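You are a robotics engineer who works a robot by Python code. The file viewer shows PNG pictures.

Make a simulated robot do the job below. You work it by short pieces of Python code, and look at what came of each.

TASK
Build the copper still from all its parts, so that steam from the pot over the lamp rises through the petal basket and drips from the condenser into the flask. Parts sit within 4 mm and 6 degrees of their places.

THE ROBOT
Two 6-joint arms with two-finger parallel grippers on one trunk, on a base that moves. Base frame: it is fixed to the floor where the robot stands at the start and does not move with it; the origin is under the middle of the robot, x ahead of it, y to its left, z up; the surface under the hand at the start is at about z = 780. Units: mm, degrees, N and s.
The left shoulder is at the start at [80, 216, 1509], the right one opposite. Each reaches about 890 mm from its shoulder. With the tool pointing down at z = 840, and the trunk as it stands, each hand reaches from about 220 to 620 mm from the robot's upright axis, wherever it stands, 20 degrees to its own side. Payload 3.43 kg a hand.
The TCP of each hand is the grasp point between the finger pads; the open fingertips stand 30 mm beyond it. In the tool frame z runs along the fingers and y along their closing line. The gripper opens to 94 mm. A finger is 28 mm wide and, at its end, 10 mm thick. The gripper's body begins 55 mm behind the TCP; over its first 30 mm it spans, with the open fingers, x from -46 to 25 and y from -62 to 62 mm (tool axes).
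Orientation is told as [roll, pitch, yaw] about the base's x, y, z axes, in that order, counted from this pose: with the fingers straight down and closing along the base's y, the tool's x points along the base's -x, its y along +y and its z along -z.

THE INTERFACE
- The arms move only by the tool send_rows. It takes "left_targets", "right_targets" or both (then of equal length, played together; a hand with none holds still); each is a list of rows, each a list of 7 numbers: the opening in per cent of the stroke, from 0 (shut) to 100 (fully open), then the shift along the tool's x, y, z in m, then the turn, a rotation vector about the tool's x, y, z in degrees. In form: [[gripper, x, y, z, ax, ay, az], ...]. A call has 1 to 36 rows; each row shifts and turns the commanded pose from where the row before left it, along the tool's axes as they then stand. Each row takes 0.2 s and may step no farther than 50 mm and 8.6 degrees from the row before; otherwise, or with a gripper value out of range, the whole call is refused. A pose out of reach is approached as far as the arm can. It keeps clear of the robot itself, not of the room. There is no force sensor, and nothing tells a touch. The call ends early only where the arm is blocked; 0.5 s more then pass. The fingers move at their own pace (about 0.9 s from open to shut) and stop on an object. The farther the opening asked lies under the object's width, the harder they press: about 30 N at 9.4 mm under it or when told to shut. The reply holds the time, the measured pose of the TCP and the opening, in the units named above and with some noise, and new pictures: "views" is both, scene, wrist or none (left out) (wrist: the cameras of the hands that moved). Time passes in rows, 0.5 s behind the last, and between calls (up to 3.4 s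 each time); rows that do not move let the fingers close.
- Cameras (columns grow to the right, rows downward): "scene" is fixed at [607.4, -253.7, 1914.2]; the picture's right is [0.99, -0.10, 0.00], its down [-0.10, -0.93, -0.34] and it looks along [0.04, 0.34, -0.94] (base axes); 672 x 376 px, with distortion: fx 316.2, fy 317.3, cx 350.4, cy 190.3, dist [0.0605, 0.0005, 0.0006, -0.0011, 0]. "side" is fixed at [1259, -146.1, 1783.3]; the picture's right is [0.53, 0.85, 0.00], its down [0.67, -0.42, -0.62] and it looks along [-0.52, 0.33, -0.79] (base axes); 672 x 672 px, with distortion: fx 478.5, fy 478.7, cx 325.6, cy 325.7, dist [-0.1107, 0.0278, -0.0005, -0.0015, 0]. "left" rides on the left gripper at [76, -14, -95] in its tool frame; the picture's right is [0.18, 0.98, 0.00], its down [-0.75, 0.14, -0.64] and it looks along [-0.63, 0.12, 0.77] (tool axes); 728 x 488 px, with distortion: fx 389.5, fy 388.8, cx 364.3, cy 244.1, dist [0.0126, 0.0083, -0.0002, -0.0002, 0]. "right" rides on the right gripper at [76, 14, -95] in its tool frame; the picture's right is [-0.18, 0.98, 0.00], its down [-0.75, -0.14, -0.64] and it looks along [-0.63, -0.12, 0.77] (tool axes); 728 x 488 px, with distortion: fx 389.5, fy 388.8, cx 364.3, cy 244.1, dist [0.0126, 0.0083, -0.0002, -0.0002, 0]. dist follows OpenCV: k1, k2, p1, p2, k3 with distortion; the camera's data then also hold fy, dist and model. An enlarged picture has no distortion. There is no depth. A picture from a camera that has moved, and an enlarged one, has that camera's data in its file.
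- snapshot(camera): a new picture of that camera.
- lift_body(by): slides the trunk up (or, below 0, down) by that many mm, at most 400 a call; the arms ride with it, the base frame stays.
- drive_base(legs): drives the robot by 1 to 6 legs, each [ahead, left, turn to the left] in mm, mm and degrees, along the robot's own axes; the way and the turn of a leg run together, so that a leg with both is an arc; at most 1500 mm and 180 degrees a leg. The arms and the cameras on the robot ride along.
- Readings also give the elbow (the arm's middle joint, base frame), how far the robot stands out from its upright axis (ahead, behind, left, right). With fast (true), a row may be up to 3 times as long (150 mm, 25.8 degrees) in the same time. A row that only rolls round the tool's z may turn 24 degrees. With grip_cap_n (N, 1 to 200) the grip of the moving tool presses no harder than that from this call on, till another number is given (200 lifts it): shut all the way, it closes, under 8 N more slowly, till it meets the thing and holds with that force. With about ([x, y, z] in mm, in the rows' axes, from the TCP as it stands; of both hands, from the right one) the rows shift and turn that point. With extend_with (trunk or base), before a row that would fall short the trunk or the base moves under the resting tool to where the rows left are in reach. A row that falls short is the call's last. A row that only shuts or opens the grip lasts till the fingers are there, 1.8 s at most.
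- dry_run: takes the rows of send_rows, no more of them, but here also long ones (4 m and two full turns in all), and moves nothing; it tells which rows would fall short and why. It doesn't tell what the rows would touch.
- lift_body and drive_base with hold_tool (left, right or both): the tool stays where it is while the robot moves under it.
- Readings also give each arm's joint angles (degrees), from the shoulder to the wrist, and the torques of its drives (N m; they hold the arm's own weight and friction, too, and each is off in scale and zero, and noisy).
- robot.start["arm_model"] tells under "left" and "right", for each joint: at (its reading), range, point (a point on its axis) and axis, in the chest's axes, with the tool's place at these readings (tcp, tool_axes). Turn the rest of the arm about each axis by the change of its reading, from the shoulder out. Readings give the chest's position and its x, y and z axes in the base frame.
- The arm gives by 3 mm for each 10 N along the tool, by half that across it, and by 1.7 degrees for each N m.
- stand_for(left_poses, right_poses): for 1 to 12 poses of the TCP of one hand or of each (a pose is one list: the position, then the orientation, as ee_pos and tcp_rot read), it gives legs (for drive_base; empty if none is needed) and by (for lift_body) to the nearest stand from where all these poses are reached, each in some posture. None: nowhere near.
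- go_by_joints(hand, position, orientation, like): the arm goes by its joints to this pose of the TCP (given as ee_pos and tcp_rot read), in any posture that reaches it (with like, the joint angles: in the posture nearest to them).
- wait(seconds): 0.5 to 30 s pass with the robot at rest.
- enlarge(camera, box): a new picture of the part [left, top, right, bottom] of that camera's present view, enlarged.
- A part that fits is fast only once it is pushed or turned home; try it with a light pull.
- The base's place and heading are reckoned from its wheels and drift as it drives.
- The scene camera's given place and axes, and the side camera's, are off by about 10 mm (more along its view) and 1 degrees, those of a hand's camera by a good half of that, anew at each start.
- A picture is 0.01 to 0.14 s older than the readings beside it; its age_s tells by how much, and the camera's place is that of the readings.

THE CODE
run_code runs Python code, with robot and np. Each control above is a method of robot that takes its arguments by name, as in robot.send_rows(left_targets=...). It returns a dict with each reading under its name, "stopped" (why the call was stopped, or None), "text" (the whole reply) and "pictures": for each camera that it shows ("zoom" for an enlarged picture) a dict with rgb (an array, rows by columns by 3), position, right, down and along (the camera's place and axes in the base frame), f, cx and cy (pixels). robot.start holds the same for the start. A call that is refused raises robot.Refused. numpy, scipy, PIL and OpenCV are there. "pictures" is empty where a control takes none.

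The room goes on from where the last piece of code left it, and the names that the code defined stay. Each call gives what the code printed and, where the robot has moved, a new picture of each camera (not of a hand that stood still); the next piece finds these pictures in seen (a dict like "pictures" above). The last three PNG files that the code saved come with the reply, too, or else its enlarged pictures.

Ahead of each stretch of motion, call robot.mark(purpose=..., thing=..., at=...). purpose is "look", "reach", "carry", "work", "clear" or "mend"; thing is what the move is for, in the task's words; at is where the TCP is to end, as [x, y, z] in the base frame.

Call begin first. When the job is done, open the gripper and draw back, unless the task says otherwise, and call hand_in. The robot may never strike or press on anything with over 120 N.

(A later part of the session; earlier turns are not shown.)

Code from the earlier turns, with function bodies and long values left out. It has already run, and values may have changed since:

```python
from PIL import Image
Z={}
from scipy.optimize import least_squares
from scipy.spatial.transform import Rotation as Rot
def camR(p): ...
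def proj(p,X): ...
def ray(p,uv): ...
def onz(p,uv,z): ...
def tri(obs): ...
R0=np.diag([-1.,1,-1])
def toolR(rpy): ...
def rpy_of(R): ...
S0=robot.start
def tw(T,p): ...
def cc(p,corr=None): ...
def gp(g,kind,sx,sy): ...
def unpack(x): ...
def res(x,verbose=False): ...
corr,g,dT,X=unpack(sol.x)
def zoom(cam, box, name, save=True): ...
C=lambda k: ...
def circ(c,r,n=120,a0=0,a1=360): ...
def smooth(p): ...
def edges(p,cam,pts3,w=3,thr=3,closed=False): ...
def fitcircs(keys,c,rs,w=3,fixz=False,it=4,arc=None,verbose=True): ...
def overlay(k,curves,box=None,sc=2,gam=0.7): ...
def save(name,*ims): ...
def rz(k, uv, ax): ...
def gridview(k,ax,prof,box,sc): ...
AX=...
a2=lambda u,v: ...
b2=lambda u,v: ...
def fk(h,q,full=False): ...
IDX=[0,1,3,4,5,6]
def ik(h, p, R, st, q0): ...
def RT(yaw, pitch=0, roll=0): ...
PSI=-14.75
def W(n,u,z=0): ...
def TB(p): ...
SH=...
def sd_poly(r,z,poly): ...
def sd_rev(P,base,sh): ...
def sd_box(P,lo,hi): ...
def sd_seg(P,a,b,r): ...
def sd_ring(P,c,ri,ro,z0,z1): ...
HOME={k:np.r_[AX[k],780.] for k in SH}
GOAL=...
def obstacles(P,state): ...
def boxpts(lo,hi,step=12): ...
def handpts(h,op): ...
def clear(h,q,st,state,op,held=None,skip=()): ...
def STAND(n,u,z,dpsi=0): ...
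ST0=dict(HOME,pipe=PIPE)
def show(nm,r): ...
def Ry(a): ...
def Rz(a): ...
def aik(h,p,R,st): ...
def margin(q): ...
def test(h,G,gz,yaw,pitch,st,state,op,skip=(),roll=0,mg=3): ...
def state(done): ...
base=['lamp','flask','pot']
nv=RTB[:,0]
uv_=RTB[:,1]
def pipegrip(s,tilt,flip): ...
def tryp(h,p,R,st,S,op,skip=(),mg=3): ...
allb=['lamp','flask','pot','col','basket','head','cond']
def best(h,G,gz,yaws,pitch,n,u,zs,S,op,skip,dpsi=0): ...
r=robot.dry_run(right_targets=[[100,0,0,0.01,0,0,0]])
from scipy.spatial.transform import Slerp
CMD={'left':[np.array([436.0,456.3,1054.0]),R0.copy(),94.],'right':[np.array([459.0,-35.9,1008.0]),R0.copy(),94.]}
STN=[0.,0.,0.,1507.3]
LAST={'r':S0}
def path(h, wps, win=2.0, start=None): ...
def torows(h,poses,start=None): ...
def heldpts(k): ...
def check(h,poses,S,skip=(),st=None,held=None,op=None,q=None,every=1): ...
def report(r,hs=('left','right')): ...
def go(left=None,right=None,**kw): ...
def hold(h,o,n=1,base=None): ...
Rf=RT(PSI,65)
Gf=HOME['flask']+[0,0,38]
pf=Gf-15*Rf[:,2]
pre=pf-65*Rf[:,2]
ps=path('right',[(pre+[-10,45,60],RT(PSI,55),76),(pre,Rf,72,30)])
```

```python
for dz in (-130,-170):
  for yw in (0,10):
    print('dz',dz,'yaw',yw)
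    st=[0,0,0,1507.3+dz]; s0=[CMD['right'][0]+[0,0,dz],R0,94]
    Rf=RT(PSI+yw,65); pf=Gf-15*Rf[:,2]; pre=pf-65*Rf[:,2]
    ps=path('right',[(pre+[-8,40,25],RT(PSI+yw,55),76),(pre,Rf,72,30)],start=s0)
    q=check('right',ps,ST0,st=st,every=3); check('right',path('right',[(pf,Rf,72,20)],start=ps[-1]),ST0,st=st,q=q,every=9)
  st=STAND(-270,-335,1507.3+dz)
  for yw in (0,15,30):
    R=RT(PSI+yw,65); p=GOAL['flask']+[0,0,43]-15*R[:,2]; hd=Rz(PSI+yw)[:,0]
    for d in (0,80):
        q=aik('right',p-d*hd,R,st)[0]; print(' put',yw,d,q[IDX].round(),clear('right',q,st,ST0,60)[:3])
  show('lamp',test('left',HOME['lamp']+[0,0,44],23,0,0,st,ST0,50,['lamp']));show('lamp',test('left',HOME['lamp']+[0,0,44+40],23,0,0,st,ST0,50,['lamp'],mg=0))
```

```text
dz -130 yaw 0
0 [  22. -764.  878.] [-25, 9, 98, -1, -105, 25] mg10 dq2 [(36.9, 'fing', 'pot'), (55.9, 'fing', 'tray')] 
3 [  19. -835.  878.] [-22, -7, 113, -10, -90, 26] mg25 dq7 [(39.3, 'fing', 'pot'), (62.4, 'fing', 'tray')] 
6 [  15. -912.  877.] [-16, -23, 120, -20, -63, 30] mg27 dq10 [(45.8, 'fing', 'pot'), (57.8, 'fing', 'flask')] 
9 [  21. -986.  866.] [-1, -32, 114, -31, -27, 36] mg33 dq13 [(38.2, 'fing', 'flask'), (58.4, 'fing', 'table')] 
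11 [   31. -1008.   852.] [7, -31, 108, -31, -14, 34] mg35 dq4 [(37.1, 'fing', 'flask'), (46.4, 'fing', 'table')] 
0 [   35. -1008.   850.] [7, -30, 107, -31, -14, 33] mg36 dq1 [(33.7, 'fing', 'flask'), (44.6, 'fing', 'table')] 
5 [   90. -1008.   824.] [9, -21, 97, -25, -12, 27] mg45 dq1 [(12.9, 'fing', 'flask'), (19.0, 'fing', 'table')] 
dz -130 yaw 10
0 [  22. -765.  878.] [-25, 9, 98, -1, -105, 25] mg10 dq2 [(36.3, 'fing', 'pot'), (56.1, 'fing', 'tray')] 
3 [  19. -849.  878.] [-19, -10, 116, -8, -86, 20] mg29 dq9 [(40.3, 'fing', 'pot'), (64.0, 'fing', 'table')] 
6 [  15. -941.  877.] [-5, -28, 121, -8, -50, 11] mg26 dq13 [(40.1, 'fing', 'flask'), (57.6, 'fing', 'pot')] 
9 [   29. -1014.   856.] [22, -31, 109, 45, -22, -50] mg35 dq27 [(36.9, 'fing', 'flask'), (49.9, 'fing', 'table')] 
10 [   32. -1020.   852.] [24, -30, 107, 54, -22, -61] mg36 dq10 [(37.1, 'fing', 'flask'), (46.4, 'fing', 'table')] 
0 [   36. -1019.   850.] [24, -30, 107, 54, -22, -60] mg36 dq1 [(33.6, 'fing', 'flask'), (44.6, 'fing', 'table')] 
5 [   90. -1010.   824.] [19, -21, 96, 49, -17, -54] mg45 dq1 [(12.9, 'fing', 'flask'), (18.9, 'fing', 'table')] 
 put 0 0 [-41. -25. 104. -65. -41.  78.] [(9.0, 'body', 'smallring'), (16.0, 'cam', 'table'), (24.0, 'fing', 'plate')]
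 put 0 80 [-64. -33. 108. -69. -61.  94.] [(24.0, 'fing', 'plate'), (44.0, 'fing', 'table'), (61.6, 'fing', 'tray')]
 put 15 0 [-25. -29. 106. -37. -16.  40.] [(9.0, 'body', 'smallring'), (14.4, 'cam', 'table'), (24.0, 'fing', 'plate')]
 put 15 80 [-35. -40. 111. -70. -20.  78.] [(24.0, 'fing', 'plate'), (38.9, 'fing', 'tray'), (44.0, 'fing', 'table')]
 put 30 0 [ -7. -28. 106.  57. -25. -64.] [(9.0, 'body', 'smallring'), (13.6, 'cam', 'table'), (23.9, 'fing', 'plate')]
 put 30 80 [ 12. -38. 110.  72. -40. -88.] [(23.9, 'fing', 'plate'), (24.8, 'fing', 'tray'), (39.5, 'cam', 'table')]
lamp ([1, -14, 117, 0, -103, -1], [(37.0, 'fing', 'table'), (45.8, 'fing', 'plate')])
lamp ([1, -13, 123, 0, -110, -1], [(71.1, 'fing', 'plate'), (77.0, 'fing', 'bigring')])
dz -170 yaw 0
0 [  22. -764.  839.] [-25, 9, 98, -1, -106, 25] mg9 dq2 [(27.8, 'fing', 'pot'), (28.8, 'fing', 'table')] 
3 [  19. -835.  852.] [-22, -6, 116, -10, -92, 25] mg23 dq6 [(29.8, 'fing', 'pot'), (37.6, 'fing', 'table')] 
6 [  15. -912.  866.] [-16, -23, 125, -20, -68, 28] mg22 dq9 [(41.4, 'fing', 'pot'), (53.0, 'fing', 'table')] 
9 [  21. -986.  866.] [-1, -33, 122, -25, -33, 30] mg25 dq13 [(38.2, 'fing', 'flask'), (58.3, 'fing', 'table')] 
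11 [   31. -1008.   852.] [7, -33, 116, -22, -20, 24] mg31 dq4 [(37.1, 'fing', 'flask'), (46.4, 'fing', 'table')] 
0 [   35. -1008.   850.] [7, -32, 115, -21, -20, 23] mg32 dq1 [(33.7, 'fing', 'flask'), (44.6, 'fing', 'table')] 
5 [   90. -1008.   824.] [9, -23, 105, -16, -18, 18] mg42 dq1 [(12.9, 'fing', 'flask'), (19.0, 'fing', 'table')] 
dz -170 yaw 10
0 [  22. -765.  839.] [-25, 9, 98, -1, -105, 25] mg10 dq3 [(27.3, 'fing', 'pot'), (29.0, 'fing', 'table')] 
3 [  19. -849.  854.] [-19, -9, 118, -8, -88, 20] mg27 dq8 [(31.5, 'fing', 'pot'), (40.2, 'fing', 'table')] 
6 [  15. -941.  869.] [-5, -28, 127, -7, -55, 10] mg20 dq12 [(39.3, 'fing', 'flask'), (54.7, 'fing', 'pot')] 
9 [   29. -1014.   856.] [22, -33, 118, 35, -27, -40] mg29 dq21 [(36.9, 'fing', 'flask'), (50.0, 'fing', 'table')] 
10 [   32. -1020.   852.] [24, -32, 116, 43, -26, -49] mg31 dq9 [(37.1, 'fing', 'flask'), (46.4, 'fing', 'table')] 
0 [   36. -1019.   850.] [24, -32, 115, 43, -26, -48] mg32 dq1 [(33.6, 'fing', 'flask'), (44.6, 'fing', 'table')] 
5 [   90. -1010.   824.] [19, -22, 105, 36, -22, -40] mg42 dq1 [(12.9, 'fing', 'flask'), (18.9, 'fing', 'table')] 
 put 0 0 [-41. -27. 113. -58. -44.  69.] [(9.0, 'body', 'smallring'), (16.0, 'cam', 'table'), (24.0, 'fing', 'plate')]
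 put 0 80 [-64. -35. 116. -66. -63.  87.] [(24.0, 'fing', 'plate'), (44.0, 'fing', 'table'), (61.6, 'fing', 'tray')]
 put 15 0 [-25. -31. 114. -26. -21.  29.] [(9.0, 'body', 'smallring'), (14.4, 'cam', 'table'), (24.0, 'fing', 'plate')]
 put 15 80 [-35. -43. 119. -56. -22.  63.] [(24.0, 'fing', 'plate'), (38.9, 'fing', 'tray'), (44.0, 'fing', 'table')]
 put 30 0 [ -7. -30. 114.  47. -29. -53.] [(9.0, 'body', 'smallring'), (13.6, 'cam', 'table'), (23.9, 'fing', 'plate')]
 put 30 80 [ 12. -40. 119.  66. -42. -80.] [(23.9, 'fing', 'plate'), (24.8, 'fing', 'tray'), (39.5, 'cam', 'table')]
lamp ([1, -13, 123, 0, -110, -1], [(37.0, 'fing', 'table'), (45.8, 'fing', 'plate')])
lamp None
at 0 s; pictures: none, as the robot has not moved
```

```python
Rf=RT(PSI,65); pf=Gf-15*Rf[:,2]; pre=pf-65*Rf[:,2]
robot.mark(purpose='reach',thing='flask',at=pf.round().tolist())
def lift(by):
    z0=STN[3]; r=robot.lift_body(by=by)
    for h in CMD: CMD[h][0]=CMD[h][0]+[0,0,by]
    report(r); return r
r=lift(-150)
ps=path('right',[(pre+[-8,40,22],RT(PSI,55),76),(pre,Rf,72,30)])
r=go(right=ps)
print(r['text'])
```

```text
t 2.4 stopped None chest [-0.2, 0.3, 1359.7] base [-1.3, -3.0, 0.2]
left pos [437.5 456.6 904.3] -cmd [1.5 0.3 0.3] fk-cmd [0.6  1.24 0.37] rot err [0.  0.1 0. ] open 94.1 q [34.1, 14.2, 0.0, 99.1, 0.0, -113.3, -34.1] tq [-0.48, 15.79, 0.87, 8.2, -0.02, 0.22, -0.13]
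right pos [459.3 -36.4 858.4] -cmd [ 0.3 -0.5  0.4] fk-cmd [ 0.07 -0.21  0.51] rot err [ 0.  -0.1  0. ] open 93.9 q [-25.3, 10.8, 0.0, 95.3, 0.0, -106.1, 25.3] tq [-0.76, 11.09, 0.1, 5.28, 0.09, 0.04, 0.0]
t 5.2 stopped None chest [-0.2, 0.3, 1359.6] base [-1.3, -3.0, 0.2]
right pos [ 403.1 -279.9  852.6] -cmd [-0.11  0.47  0.79] fk-cmd [-0.75  0.46 -0.24] rot err [ 0.26 -0.17  0.18] open 71.9 q [7.2, -32.1, 0.0, 111.5, -24.6, -16.0, 27.2] tq [-0.11, -1.14, 0.07, 6.05, -0.05, 0.89, 0.06]
t: 5.2
left_ee_pos: [436.4, 457.1, 904.0]
left_tcp_rot: [0.0, 0.1, 0.0]
left_opening: 94.1
left_joint angles: [34.1, 14.1, 0.0, 99.0, 0.0, -113.2, -34.1]
left_joint torques: [-0.7, 16.59, 0.78, 8.69, -0.05, 0.15, -0.05]
left_elbow: [183.4, 285.9, 1018.5]
right_ee_pos: [403.1, -279.9, 852.6]
right_tcp_rot: [0.7, -65.1, -15.2]
right_opening: 71.9
right_joint angles: [7.2, -32.1, 0.0, 111.5, -24.6, -16.0, 27.2]
right_joint torques: [-0.11, -1.14, 0.07, 6.05, -0.05, 0.89, 0.06]
right_elbow: [-80.9, -193.4, 1034.2]
right joints allow a turn about the tool's z of: [140.0, -200.0]
trunk travel left (down, up): [-690.0, 150.0]
robot x, y, heading: [-1.3, -3.0, 0.2]
stands out: [490.0, 332.0, 519.0, 334.0]
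chest position: [-0.2, 0.3, 1359.6]
chest axes: [[1.0, 0.0, 0.0], [0.0, 1.0, 0.0], [0.0, 0.0, 1.0]]
at 5 s; pictures: scene, right, left, side
```

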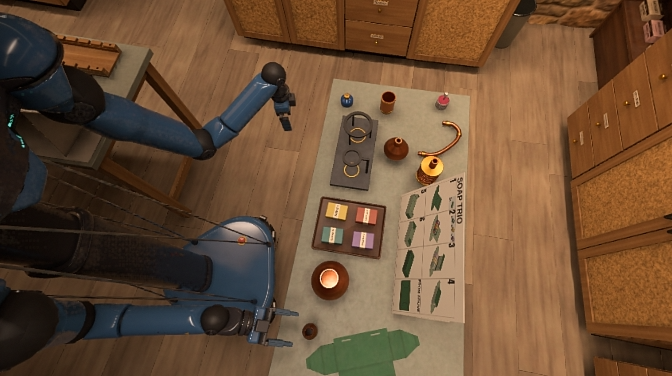

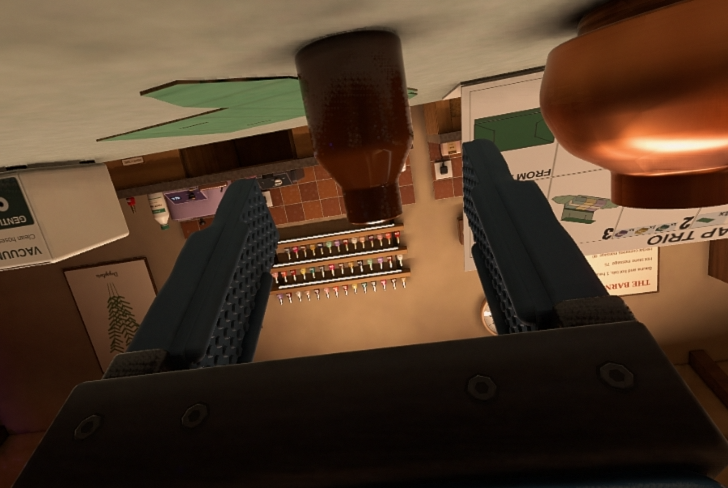

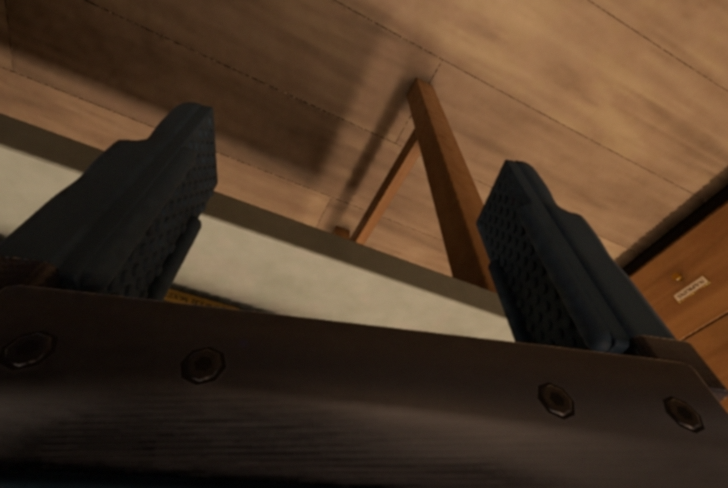

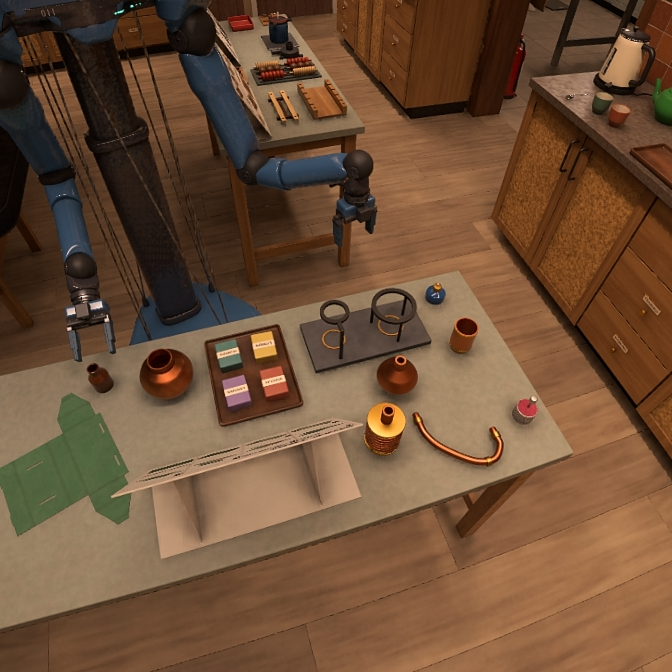

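```python
Z['rA']=dict(seen['right'],cam='right')
zoom('right',[270,0,728,300],'rA1',False)
zoom('side',[30,260,160,400],'sA1',False); zoom('scene',[220,290,340,360],'cA1',False)
PP=[(43,780),(43,790),(56,795),(65,820),(29,861),(29,880)]
cur=[circ([*AX['flask'],z],r,60) for r,z in [(23,780),(23,826),(14,840),(14,858.2)]]+[circ([*AX['pot'],z],r,90) for r,z in PP]
save('a',overlay('rA1',cur,None,1.8)[::-1,::-1])
def handcur(h,op=None):
    p,R,o=CMD[h]; return [v@R.T+p for v in handpts(h,op or o).values()]
def gcur(h,p=None,R=None,op=None):
    p=CMD[h][0] if p is None else p; R=CMD[h][1] if R is None else R; op=CMD[h][2] if op is None else op
    P=[gp(g,k,sx,sy) for k in ('s1','s2') for sx in (1,-1) for sy in (1,-1)]
    P+=[[sx*g[0],sy*(op/2+.5),30] for sx in (1,-1) for sy in (1,-1)]
    return np.array(P)@R.T+p
save('b',overlay('sA1',[gcur('right'),handcur('right')[2]],(150,20,560,560),1.8,0.5),overlay('cA1',[gcur('right')],(100,60,480,340),1.8,0.5))
```

```text
at 5 s; pictures: a.png, b.png
```

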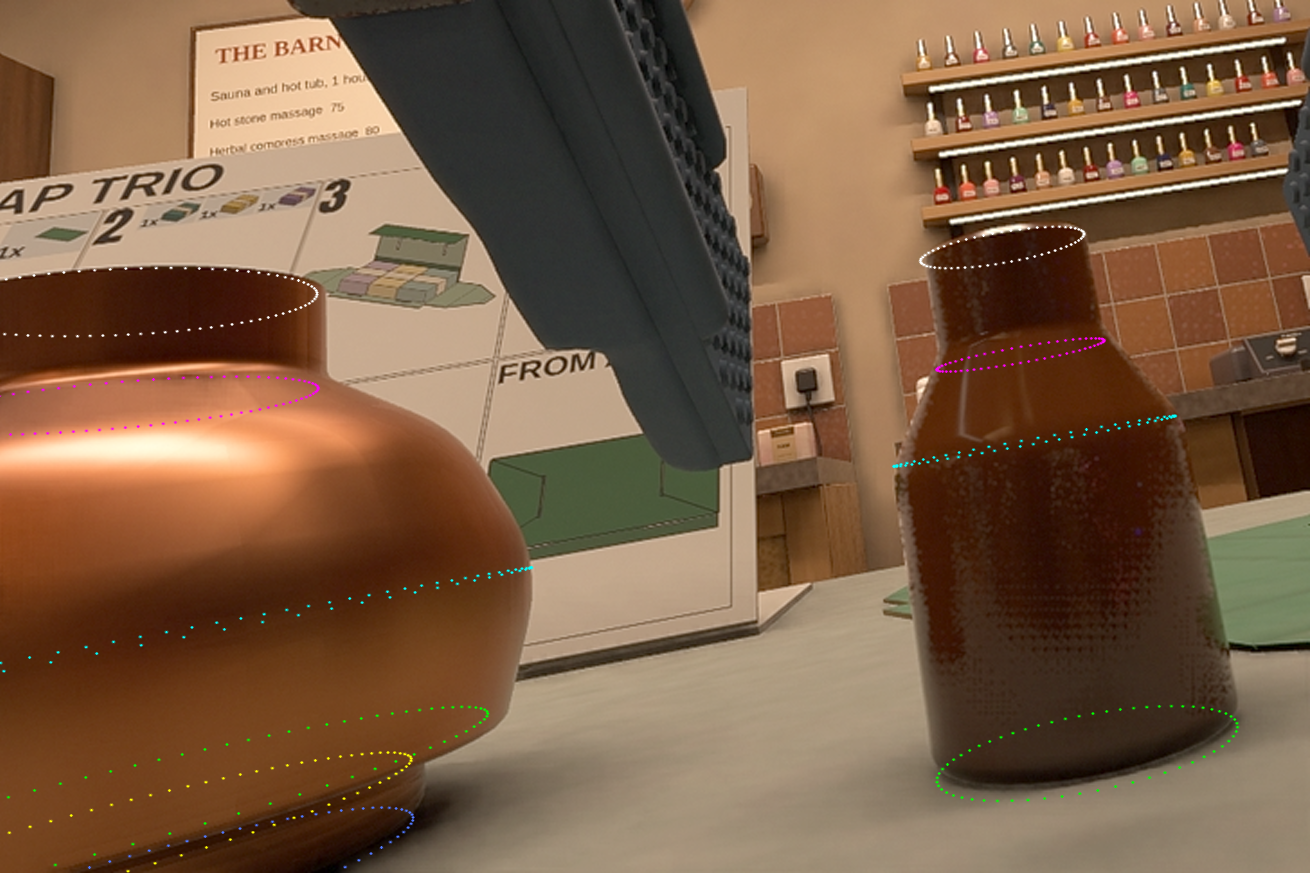

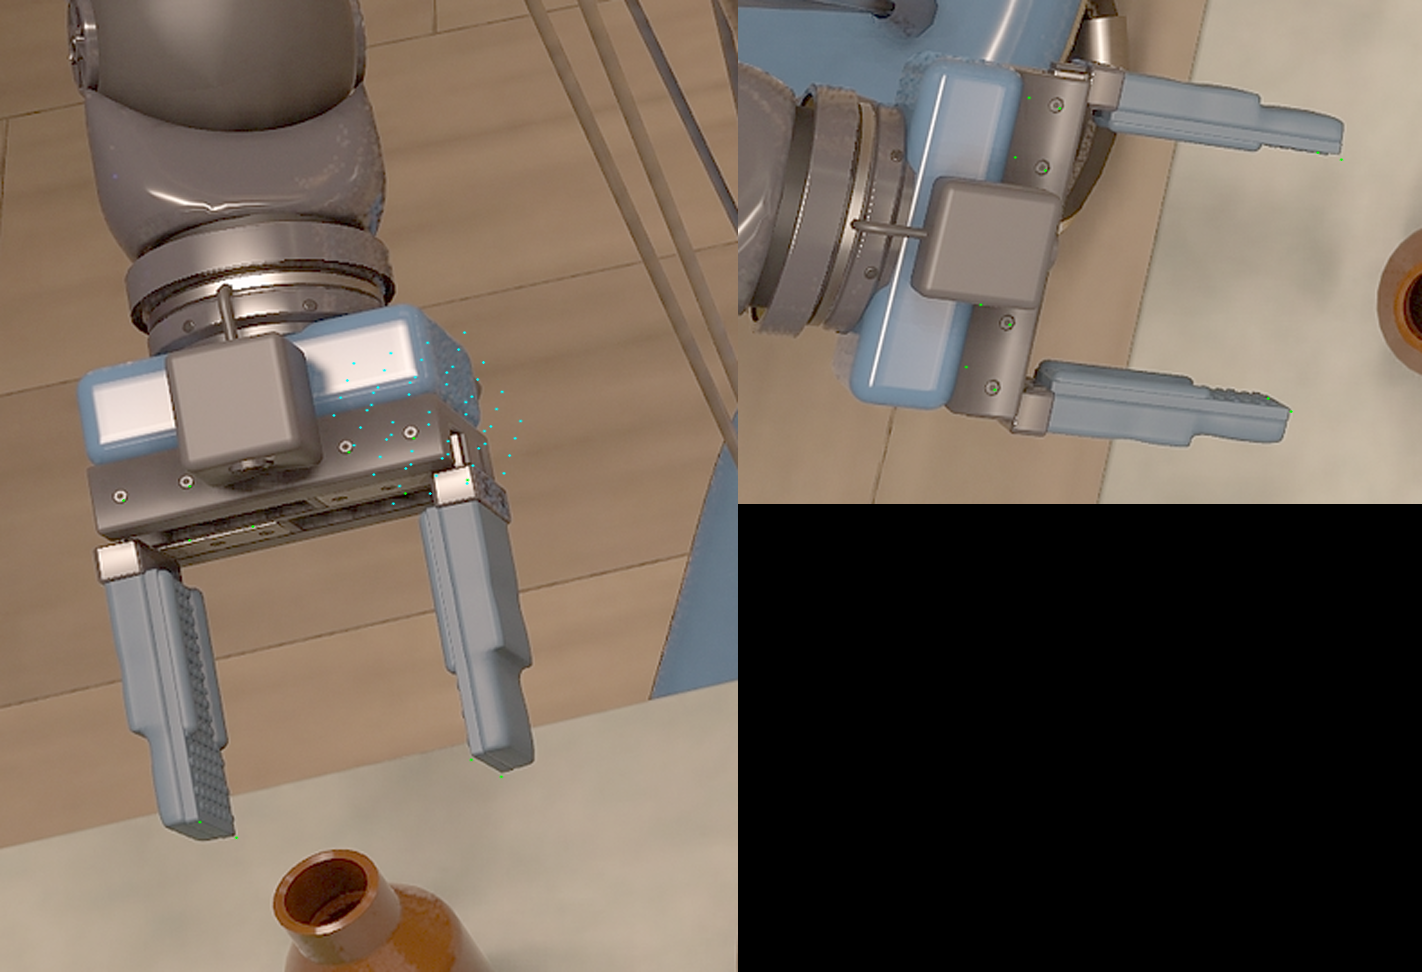

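```python
robot.mark(purpose='reach',thing='flask',at=pf.round().tolist())
ps=path('right',[(pf+[0,-0.6,0],Rf,72,20)])
r=go(right=ps+hold('right',0,1,ps[-1]))
zoom('side',[40,290,150,400],'sA2',False); zoom('scene',[245,300,355,362],'cA2',False); zoom('right',[130,0,600,320],'rA2',False)
cur=[circ([*AX['flask'],z],r_,60) for r_,z in [(23,780),(23,826),(14,840),(14,858.2)]]
save('a',overlay('sA2',cur[-1:]+[gcur('right',op=44)],(100,50,560,640),1.4,0.5),overlay('rA2',cur,None,1)[::-1,::-1])
```

```text
t 7.9 stopped None chest [-0.1, 0.4, 1359.6] base [-1.3, -3.0, 0.2]
right pos [ 460.8 -295.8  824.5] -cmd [0.62 0.17 0.16] fk-cmd [ 0.52  0.29 -0.09] rot err [ 0.14 -0.14  0.21] open 47.2 q [9.5, -21.8, 0.0, 100.4, -18.8, -14.3, 20.6] tq [-0.65, 2.39, 0.03, 5.68, -0.07, 1.05, 0.03]
at 8 s; pictures: scene, right, side, a.png
```

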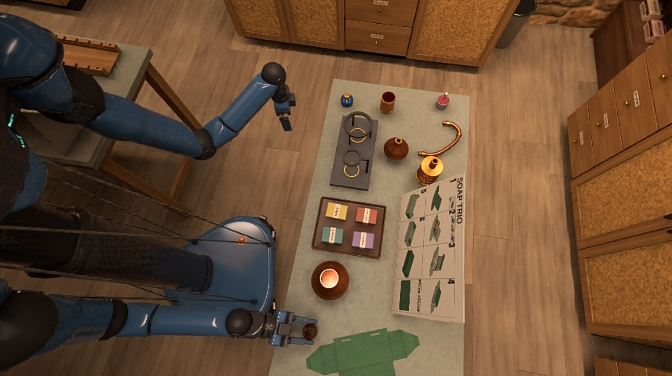

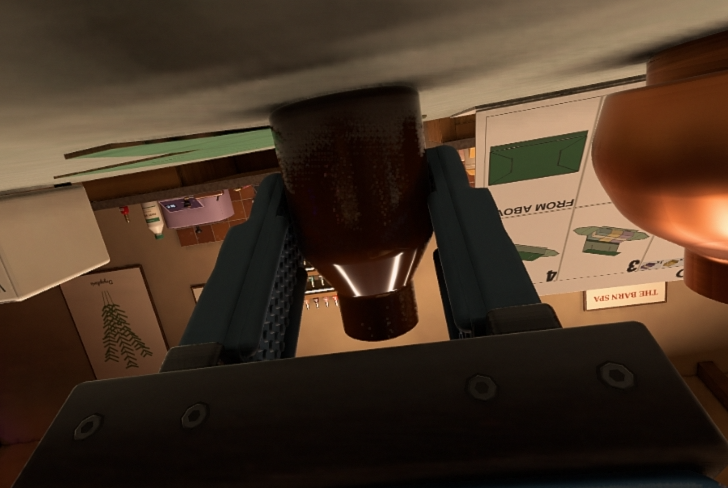

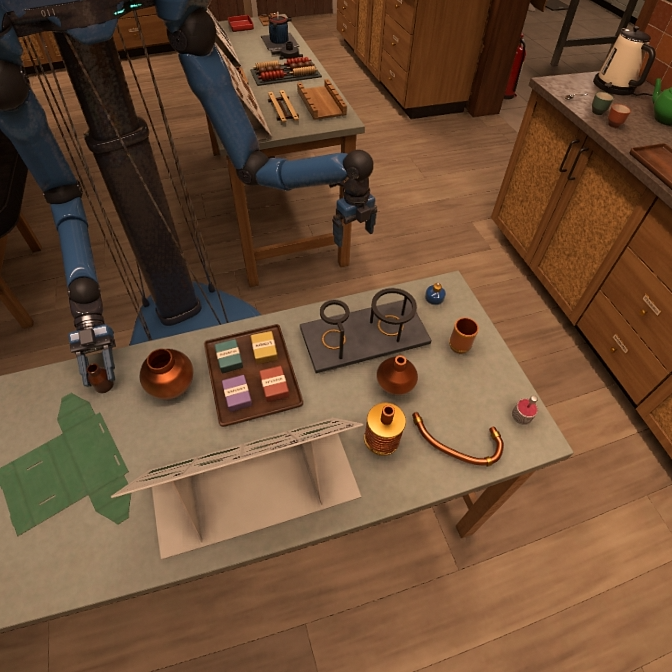

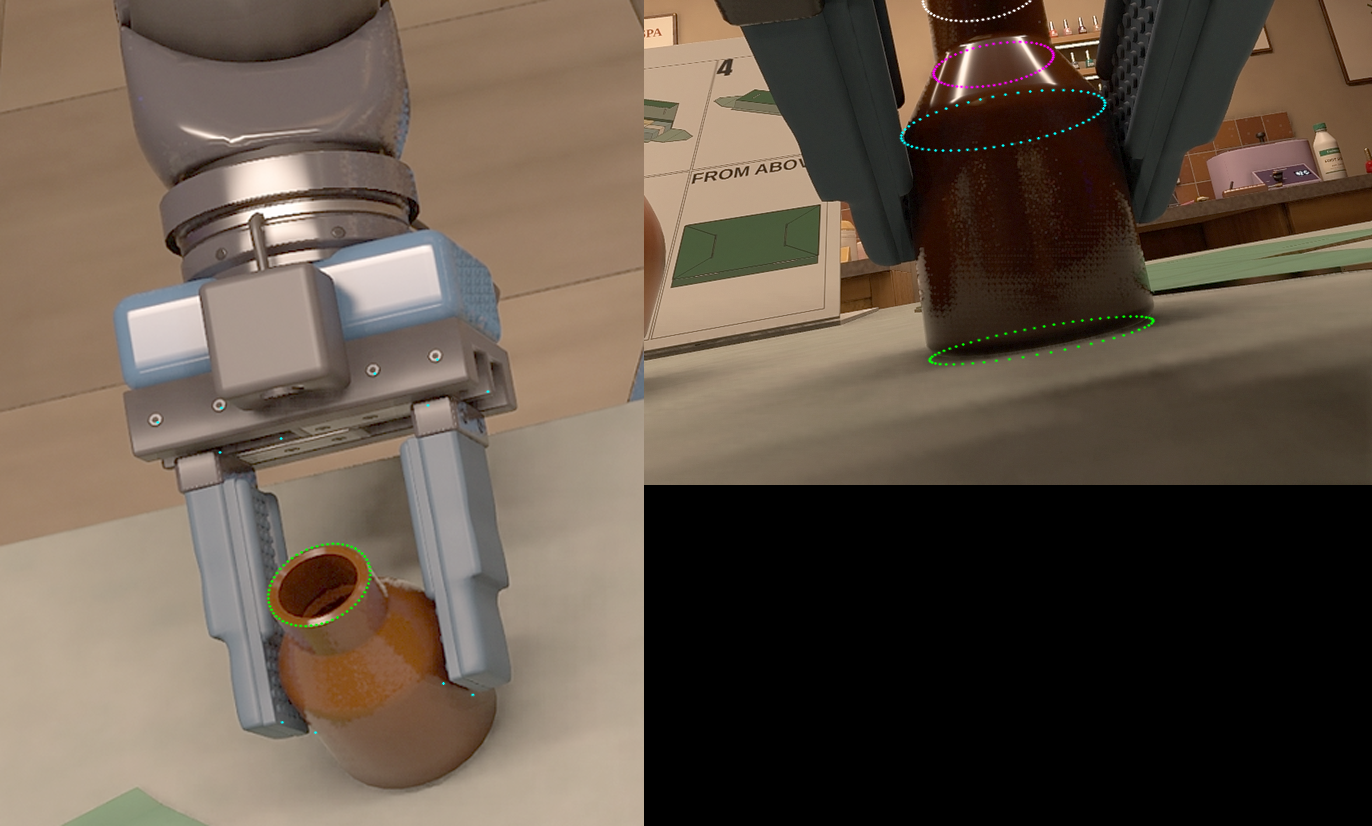

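```python
def rel(h,X): return CMD[h][1].T@(np.array(X)-CMD[h][0])
HELD={'right':(rel('right',HOME['flask']),CMD['right'][1].T@np.eye(3))}
def hp(h,k): return heldpts(k)@HELD[h][1].T+HELD[h][0]
S=dict(ST0); S.pop('flask')
ps=path('right',[(CMD['right'][0]+[0,0,35],None,None,22),(np.array([385,-225,925.]),RT(0,65),None,36)])
check('right',ps,S,held=hp('right','flask'),op=47)
D=W(-270,-335)[:2]-np.array(STN[:2]); th=PSI
leg=(Rz(-th/2)[:2,:2]@D)/np.sinc(np.radians(th/2)/np.pi); print(leg)
for f in np.linspace(0,1,6):
    d=Rz(th*f/2)[:2,:2]@leg*f*np.sinc(np.radians(th*f/2)/np.pi); st=[d[0],d[1],th*f,1357.3]
    qr=aik('right',ps[-1][0],ps[-1][1],[0,0,0,1357.3])[0]
    print(TB(d),clear('right',qr,st,S,47)[:2],clear('left',np.array(LAST['r']['left_joint angles']),st,S,94)[:2])
```

```text
0 [   90. -1008.   830.] [9, -22, 102, -18, -16, 20] mg44 dq1 [(23.5, 'cam', 'table'), (62.6, 'fing', 'pot')] (5.9, 'table')
1 [   88. -1007.   846.] [9, -23, 105, -15, -18, 17] mg42 dq4 [(31.7, 'cam', 'table'), (64.5, 'fing', 'pot')] (21.8, 'table')
2 [   76. -1001.   867.] [9, -26, 111, -9, -20, 10] mg36 dq6 [(54.2, 'cam', 'table'), (65.1, 'fing', 'pot')] (42.6, 'table')
3 [  52. -988.  886.] [8, -30, 117, -1, -22, 2] mg30 dq9 [(71.2, 'fing', 'pot'), (81.1, 'fing', 'table')] (62.1, 'table')
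4 [  26. -973.  906.] [7, -34, 122, 5, -23, -6] mg25 dq7 [(85.4, 'fing', 'pot'), (100.4, 'fing', 'table')] (80.6, 'pot')
5 [   6. -963.  920.] [5, -37, 126, 9, -24, -10] mg21 dq4 [(101.3, 'fing', 'pot'), (114.5, 'fing', 'table')] (90.6, 'pot')
6 [  -1. -959.  925.] [5, -39, 128, 10, -25, -11] mg19 dq1 [(107.9, 'fing', 'pot'), (119.6, 'fing', 'table')] (95.1, 'pot')
[224.86 480.21]
[-430.71 -839.07    0.  ] [(107.9, 'fing', 'pot'), (119.6, 'fing', 'table')] [(132.9, 'fing', 'table'), (180.6, 'body', 'bigring')]
[-409.   -735.28    0.  ] [(78.6, 'fing', 'pot'), (119.6, 'fing', 'table')] [(103.6, 'fing', 'table'), (140.1, 'fing', 'bigring')]
[-381.97 -632.74    0.  ] [(56.3, 'fing', 'pot'), (88.4, 'fing', 'tray')] [(87.2, 'fing', 'lamp'), (90.7, 'fing', 'table')]
[-349.71 -531.73    0.  ] [(83.4, 'fing', 'pot'), (84.6, 'fing', 'tray')] [(44.3, 'fing', 'lamp'), (90.7, 'fing', 'table')]
[-312.28 -432.52    0.  ] [(84.6, 'fing', 'tray'), (101.0, 'cam', 'table')] [(90.7, 'fing', 'table'), (101.2, 'fing', 'lamp')]
[-269.8  -335.36    0.  ] [(57.4, 'fing', 'smallring'), (84.6, 'fing', 'tray')] [(111.3, 'fing', 'table'), (165.2, 'fing', 'col')]
at 8 s; pictures: none, as the robot has not moved
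```

```python
robot.mark(purpose='carry',thing='flask',at=(GOAL['flask']+[0,0,38]-15*Rf[:,2]).round().tolist())
r=go(right=ps)
old=list(STN)
r=robot.drive_base(legs=[[float(leg[0]),float(leg[1]),PSI]])
print(r['text'])
ca=np.array(r['chest axes']).T; hd=np.degrees(np.arctan2(ca[1,0],ca[0,0])); cp=np.array(r['chest position'])
for h in CMD:
    Rr=Rz(hd-old[2]); CMD[h][0]=Rr@(CMD[h][0]-[old[0],old[1],0])+[cp[0],cp[1],0]; CMD[h][1]=Rr@CMD[h][1]
report(r); print(TB(cp),hd)
```

```text
t 9.8 stopped None chest [0.0, 0.3, 1359.6] base [-1.3, -3.0, 0.2]
right pos [ 383.5 -224.9  924.9] -cmd [-1.5  0.1 -0.1] fk-cmd [-1.17  0.19  0.03] rot err [-0.13 -0.1   0.13] open 47.2 q [4.7, -38.8, 0.0, 127.8, 10.6, -24.4, -11.9] tq [-0.41, -2.33, 0.57, 6.02, -0.01, 1.21, 0.03]
t: 13.0
left_ee_pos: [826.0, 762.7, 904.8]
left_tcp_rot: [0.2, 0.1, -15.5]
left_opening: 94.1
left_joint angles: [34.1, 14.1, 0.0, 99.0, 0.0, -113.2, -34.1]
left_joint torques: [-0.62, 16.17, 1.11, 8.7, -0.11, 0.21, -0.02]
left_elbow: [537.9, 667.3, 1017.3]
right_ee_pos: [594.9, 119.5, 926.1]
right_tcp_rot: [-0.1, -65.1, -15.3]
right_opening: 47.2
right_joint angles: [4.7, -38.7, 0.0, 127.7, 10.6, -24.4, -11.9]
right_joint torques: [-0.23, -1.93, -0.26, 6.43, 0.18, 1.29, -0.04]
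right_elbow: [117.0, 280.4, 1053.8]
trunk travel left (down, up): [-692.0, 148.0]
robot x, y, heading: [282.5, 439.7, -15.5]
stands out: [490.0, 376.0, 518.0, 359.0]
chest position: [283.0, 438.9, 1359.9]
chest axes: [[0.9635, -0.2676, 0.0004], [0.2676, 0.9635, 0.0017], [-0.0009, -0.0015, 1.0]]
t 13.0 stopped None chest [283.0, 438.9, 1359.9] base [282.5, 439.7, -15.5]
left pos [826.  762.7 904.8] -cmd [0.87 1.11 0.8 ] fk-cmd [0.85 1.47 0.19] rot err [0.22 0.04 0.02] open 94.1 q [34.1, 14.1, 0.0, 99.0, 0.0, -113.2, -34.1] tq [-0.62, 16.17, 1.11, 8.7, -0.11, 0.21, -0.02]
right pos [594.9 119.5 926.1] -cmd [1.23 0.71 1.1 ] fk-cmd [-0.11  0.95 -0.17] rot err [-0.07 -0.09  0.13] open 47.2 q [4.7, -38.7, 0.0, 127.7, 10.6, -24.4, -11.9] tq [-0.23, -1.93, -0.26, 6.43, 0.18, 1.29, -0.04]
[-268.79 -342.58 1359.9 ] -15.521964053569183
at 13 s; pictures: scene, right, left, side
```

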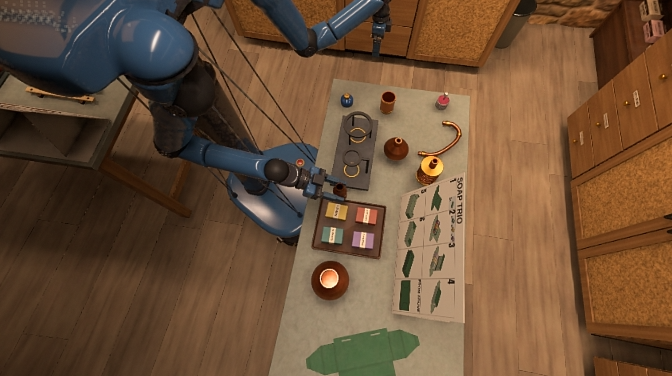

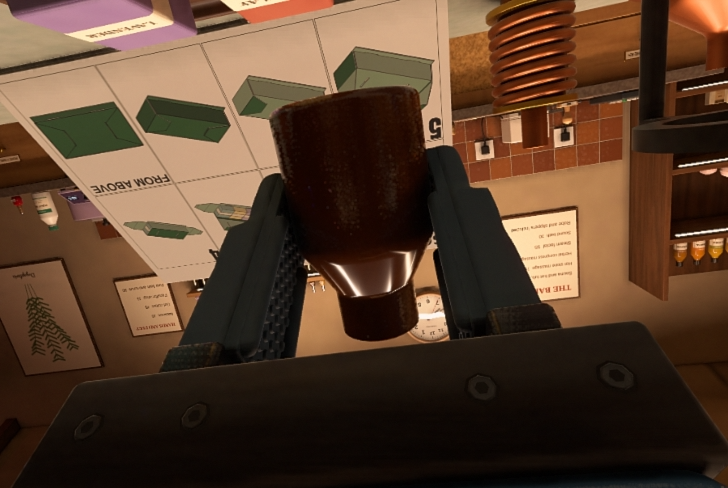

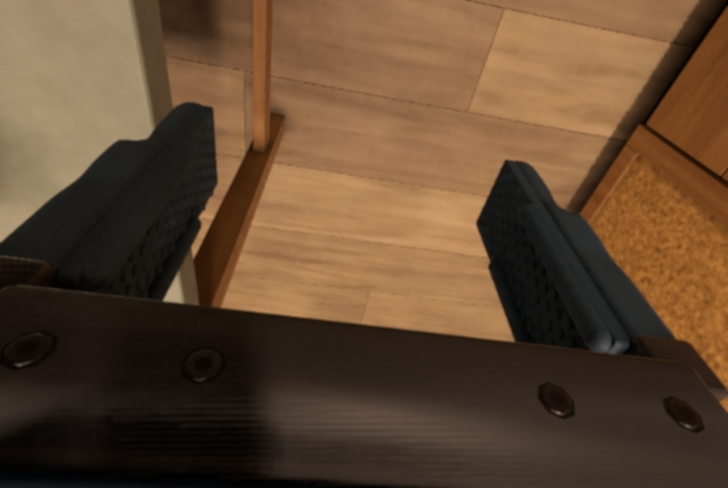

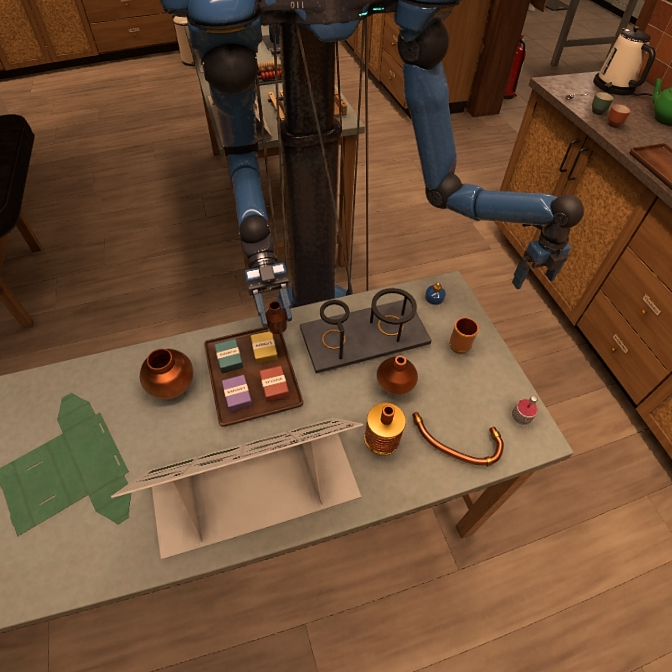

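```python
def zoomat(cam,X,name,half=None):
    p=cc(Z[cam+'0']); u,v=proj(p,X)[0]; H,Wd=p['rgb'].shape[:2]
    hw=half or 56; hh=hw*H/Wd
    u=np.clip(u,hw,Wd-hw); v=np.clip(v,hh,H-hh)
    return zoom(cam,[int(round(u-hw)),int(round(v-hh)),int(round(u+hw)),int(round(v+hh))],name,False)
def crop(k,X,half,sc,curves=(),gam=0.55):
    u,v=proj(cc(Z[k]),X)[0]; H,Wd=Z[k]['rgb'].shape[:2]
    b=(int(max(0,u-half)),int(max(0,v-half)),int(min(Wd,u+half)),int(min(H,v+half))); print(k,'box',b,'sc',sc)
    return overlay(k,list(curves),b,sc,gam)
def tp_(h,v): return CMD[h][0]+CMD[h][1]@np.array(v,float)
for h in ('left','right'):
    for cam in ('side','scene'): zoomat(cam,tp_(h,[0,0,-35]),cam[1]+h)
save('a',crop('iright',tp_('right',[0,0,-25]),200,1.8,[gcur('right',op=47)]),crop('cright',tp_('right',[0,0,-25]),170,2,[gcur('right',op=47)]))
save('b',crop('ileft',tp_('left',[0,0,-35]),200,1.8,[gcur('left')]),crop('cleft',tp_('left',[0,0,-35]),170,2,[gcur('left')]))
```

```text
iright box (141, 161, 541, 561) sc 1.8
cright box (181, 23, 521, 363) sc 2
ileft box (126, 140, 526, 540) sc 1.8
cleft box (167, 16, 507, 356) sc 2
at 13 s; pictures: a.png, b.png
```

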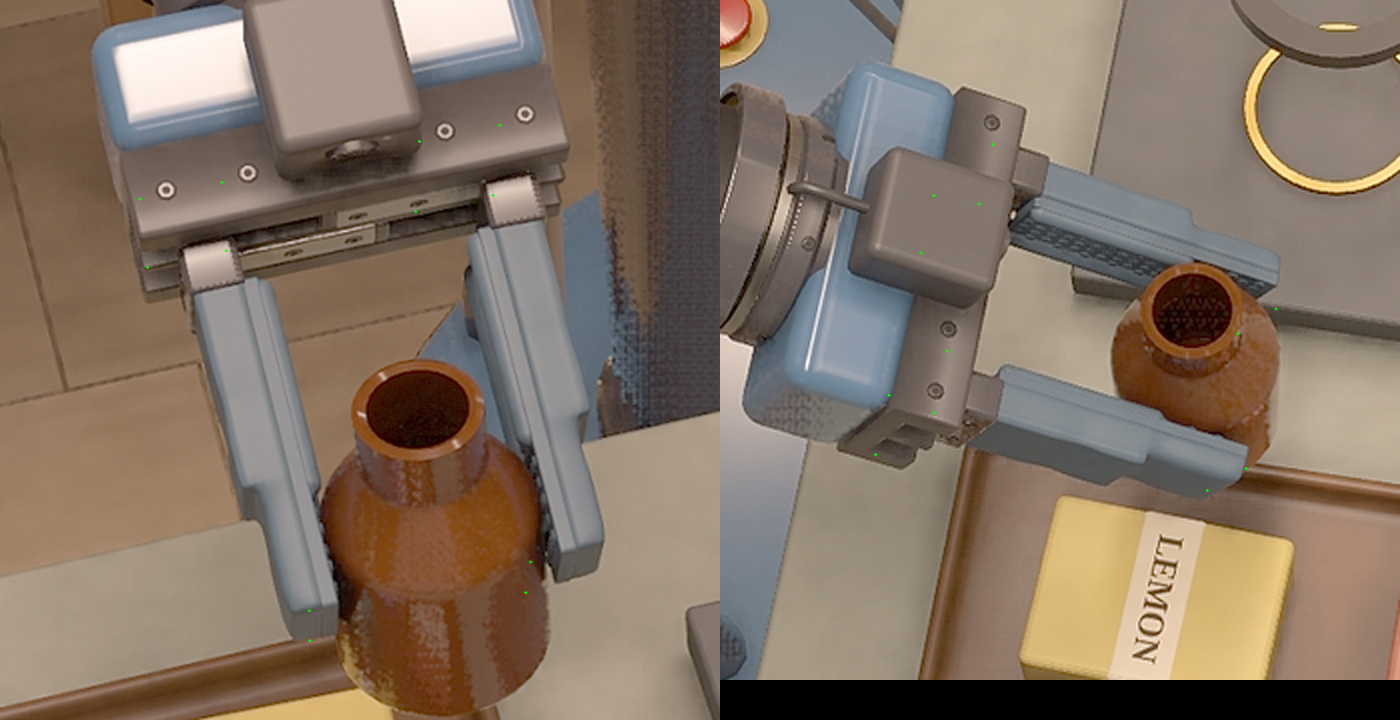

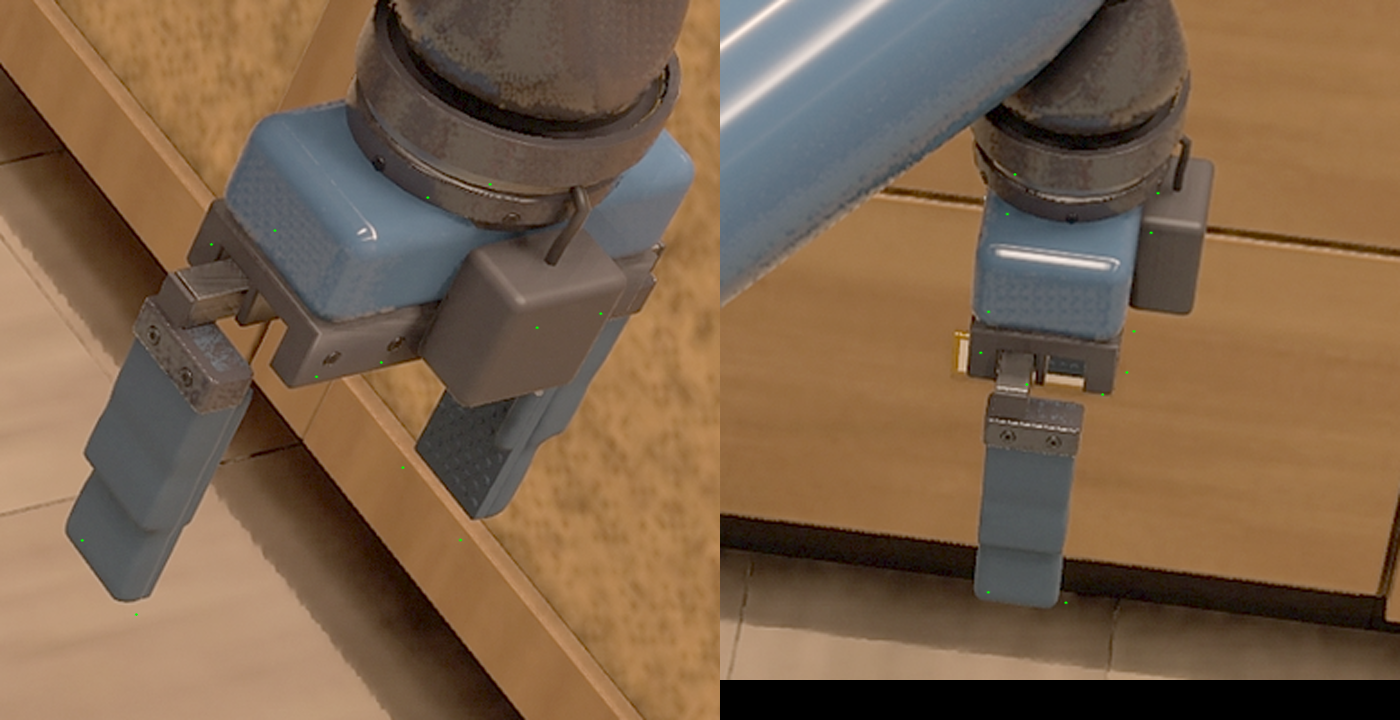

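```python
def un(b,sc,u,v,off=0): return ((u-off+.5)/sc-.5+b[0],(v+.5)/sc-.5+b[1])
ob=[('iright','right',gp(g,k,-1,sy),un((141,161),1.8,*uv)) for k,sy,uv in [('s2',-1,(166,190)),('s1',-1,(248,173)),('s1',1,(445,131)),('s2',1,(525,114))]]
ob+=[('cright','right',gp(g,k,-1,sy),un((181,23),2,*uv,720)) for k,sy,uv in [('s2',-1,(936,391)),('s1',-1,(948,329)),('s2',1,(992,123))]]
ob+=[('ileft','left',gp(g,k,sx,sy),un((126,140),1.8,*uv)) for k,sx,sy,uv in [('s2',-1,-1,(332,358)),('s1',-1,-1,(396,344)),('fs',1,-1,(153,335)),('fs',-1,-1,(186,377)),('pad',-1,1,(475,520))]]
ob+=[('cleft','left',gp(g,k,sx,sy),un((167,16),2,*uv,720)) for k,sx,sy,uv in [('fs',1,-1,(1008,436)),('fs',-1,-1,(1053,442))]]
cen=np.array([700,400,0.])
def f(x): return np.concatenate([proj(C(k),Rz(x[3])@(tp_(h,v)-cen)+cen+x[:3])[0]-uv for k,h,v,uv in ob])
s=least_squares(f,np.zeros(4)); print(s.x,s.fun.reshape(-1,2).T)
for h in ('left','right'):
    s2=least_squares(lambda x:np.concatenate([proj(C(k),tp_(hh,v)+x)[0]-uv for k,hh,v,uv in ob if hh==h]),np.zeros(3)); print(h,s2.x,np.abs(s2.fun).max())
DR=[Rz(s.x[3]),cen+s.x[:3]-Rz(s.x[3])@cen]
for h in CMD: CMD[h][0]=DR[0]@CMD[h][0]+DR[1]; CMD[h][1]=DR[0]@CMD[h][1]
def towld(p):
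    if p['cam'] in ('left','right') and not p.get('_w'):
        p['position']=DR[0]@np.array(p['position'])+DR[1]
        for k in ('right','down','along'): p[k]=DR[0]@np.array(p[k])
        p['_w']=True
    return p
def zoom(cam, box, name, save=False):
    p=robot.enlarge(camera=cam, box=box)['pictures']['zoom']; p['cam']=cam; Z[name]=towld(p)
    if save: Image.fromarray(p['rgb']).save(name+'.png')
    return p
def snap(cam,name):
    p=list(robot.snapshot(camera=cam)['pictures'].values())[0]; p['cam']=cam; Z[name]=towld(p); return p
def report(r,hs=('left','right')):
    LAST['r']=r
    ca=DR[0]@np.array(r['chest axes']).T; cp=DR[0]@np.array(r['chest position'])+DR[1]; STN[:]=[cp[0],cp[1],np.degrees(np.arctan2(ca[1,0],ca[0,0])),cp[2]]
    print('t',r['t'],'stopped',r['stopped'],'chest',np.array(STN))
    for h in hs:
        p=DR[0]@np.array(r[h+'_ee_pos'])+DR[1]; R=DR[0]@toolR(r[h+'_tcp_rot']); pf,Rf=fk(h,r[h+'_joint angles']); pf=ca@pf+cp
        print(h,'pos',p,'-cmd',p-CMD[h][0],'fk-cmd',pf-CMD[h][0],'rot err',Rot.from_matrix(R@CMD[h][1].T).as_rotvec(degrees=True),'open',r[h+'_opening'],'q',r[h+'_joint angles'],'tq',r[h+'_joint torques'])
def mark(purpose,thing,p): robot.mark(purpose=purpose,thing=thing,at=[float(x) for x in (DR[0].T@(np.array(p)-DR[1])).round()])
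report(LAST['r']); print(TB(STN[:2]))
def heldat(h,hh=0): return tp_(h,HELD[h][0]+HELD[h][1]@[0,0,hh])
print('pred',heldat('right',78.2)); x=fitcircs(['iright','cright'],heldat('right',78.2),[13.9,10.9],w=4)
```

```text
[-0.52  6.63  0.45  0.29] [[ 0.1  -0.03 -0.17 -0.05 -0.49  0.15  0.32 -0.31 -0.12  0.82  0.42 -1.24 -0.3   0.03]
 [-0.19 -0.25  0.2   0.32 -0.03  0.12  0.14  0.26 -0.04  0.02 -0.23  0.81 -0.83 -0.84]]
left [-1.99  6.83  0.81] 1.4326572065409096
right [0.88 5.87 0.51] 0.7619444707082721
t 13.0 stopped None chest [ 282.3   443.45  -15.24 1360.35]
left pos [823.68 769.95 905.25] -cmd [0.87 1.11 0.8 ] fk-cmd [0.84 1.47 0.19] rot err [0.22 0.04 0.02] open 94.1 q [34.1, 14.1, 0.0, 99.0, 0.0, -113.2, -34.1] tq [-0.62, 16.17, 1.11, 8.7, -0.11, 0.21, -0.02]
right pos [595.78 125.61 926.55] -cmd [1.23 0.72 1.1 ] fk-cmd [-0.12  0.95 -0.17] rot err [-0.07 -0.09  0.13] open 47.2 q [4.7, -38.7, 0.0, 127.7, 10.6, -24.4, -11.9] tq [-0.23, -1.93, -0.26, 6.43, 0.18, 1.29, -0.04]
[-270.62 -338.36    0.  ]
pred [607.67 121.91 959.31]
[608.09 121.63 958.11  13.92  10.85] n 470 med 0.25
at 13 s; pictures: none, as the robot has not moved
```

```python
HELD['right']=(rel('right',x[:3]-[0,0,78.2]),CMD['right'][1].T@np.eye(3))
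Rp=RT(PSI,65)
def tcp_for(h,base,R): return np.array(base)-R@HELD[h][0]
pp_=tcp_for('right',GOAL['flask'],Rp); hov=pp_+[0,0,7.5]
ps=path('right',[(hov-90*nv-45*uv_+[0,0,35],Rp,None,36),(hov-72*nv+[0,0,4],Rp,None,26),(hov,Rp,None,18)])
check('right',ps,S,held=hp('right','flask'),op=47)
```

```text
0 [ 107. -560.  923.] [1, -40, 127, 4, -23, -4] mg20 dq8 [(58.9, 'fing', 'smallring'), (82.2, 'fing', 'tray')] (62.1, 'tray')
1 [  92. -541.  915.] [-9, -42, 127, -22, -22, 24] mg20 dq28 [(44.3, 'fing', 'smallring'), (74.4, 'fing', 'tray')] (54.2, 'tray')
2 [  72. -515.  904.] [-27, -43, 125, -53, -31, 61] mg22 dq37 [(30.0, 'fing', 'smallring'), (63.7, 'fing', 'tray')] (43.5, 'tray')
3 [  54. -490.  893.] [-47, -43, 123, -65, -47, 79] mg23 dq20 [(31.6, 'fing', 'smallring'), (54.0, 'fing', 'tray')] (39.6, 'tray')
4 [  48. -467.  881.] [-58, -40, 120, -66, -57, 85] mg26 dq11 [(38.8, 'fing', 'smallring'), (53.1, 'fing', 'tray')] (35.5, 'plate')
5 [  54. -448.  868.] [-61, -36, 116, -67, -59, 87] mg30 dq4 [(42.7, 'fing', 'plate'), (45.0, 'fing', 'smallring')] (22.5, 'plate')
6 [  65. -435.  859.] [-59, -33, 113, -67, -58, 86] mg33 dq3 [(33.8, 'fing', 'plate'), (49.3, 'fing', 'smallring')] (13.6, 'plate')
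7 [  81. -432.  856.] [-55, -31, 112, -66, -54, 83] mg35 dq4 [(30.6, 'fing', 'plate'), (43.6, 'cam', 'table')] (10.4, 'plate')
8 [  98. -432.  855.] [-50, -30, 111, -65, -50, 80] mg36 dq5 [(29.6, 'fing', 'plate'), (31.2, 'cam', 'table')] (9.4, 'plate')
9 [ 115. -432.  854.] [-46, -28, 110, -63, -46, 77] mg37 dq4 [(24.5, 'cam', 'table'), (26.8, 'body', 'smallring')] (8.5, 'plate')
10 [ 128. -432.  853.] [-43, -26, 109, -62, -44, 74] mg38 dq3 [(14.3, 'body', 'smallring'), (20.6, 'cam', 'table')] (7.8, 'plate')
11 [ 132. -432.  853.] [-42, -26, 108, -61, -43, 73] mg39 dq1 [(9.9, 'body', 'smallring'), (19.7, 'cam', 'table')] (7.5, 'plate')
at 13 s; pictures: none, as the robot has not moved
```

```python
ps=path('right',[(hov-90*nv-45*uv_+[0,0,35],Rp,None,26),(hov-72*nv+[0,0,4],Rp,None,26),(hov,Rp,None,18)])
mark('carry','flask',pp_)
r=go(right=ps)
for cam in ('side','scene'): zoomat(cam,np.r_[AX['small'],850],cam[1]+'F')
zoom('right',[200,0,520,215],'rF')
cur=[circ(heldat('right',78.2),13.9,40),circ(heldat('right',0),23.5,50),circ([*AX['small'],803.2],26.2,60)]
save('a',crop('iF',np.r_[AX['small'],860],200,1.8,cur),crop('cF',np.r_[AX['small'],860],170,2,cur))
save('b',overlay('rF',cur,None,1.5)[::-1,::-1])
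```

```text
t 15.9 stopped None chest [ 283.69  444.96  -15.22 1360.55]
right pos [649.25 253.17 853.45] -cmd [1.16 2.54 0.41] fk-cmd [0.84 2.22 0.3 ] rot err [-0.2   0.05  0.48] open 47.2 q [-42.1, -25.9, 0.0, 108.2, -61.6, -43.0, 73.6] tq [-0.73, 1.16, 0.34, 6.38, -0.79, 0.29, 0.03]
iF box (136, 119, 536, 519) sc 1.8
cF box (164, 12, 504, 352) sc 2
at 16 s; pictures: scene, right, side, a.png, b.png
```

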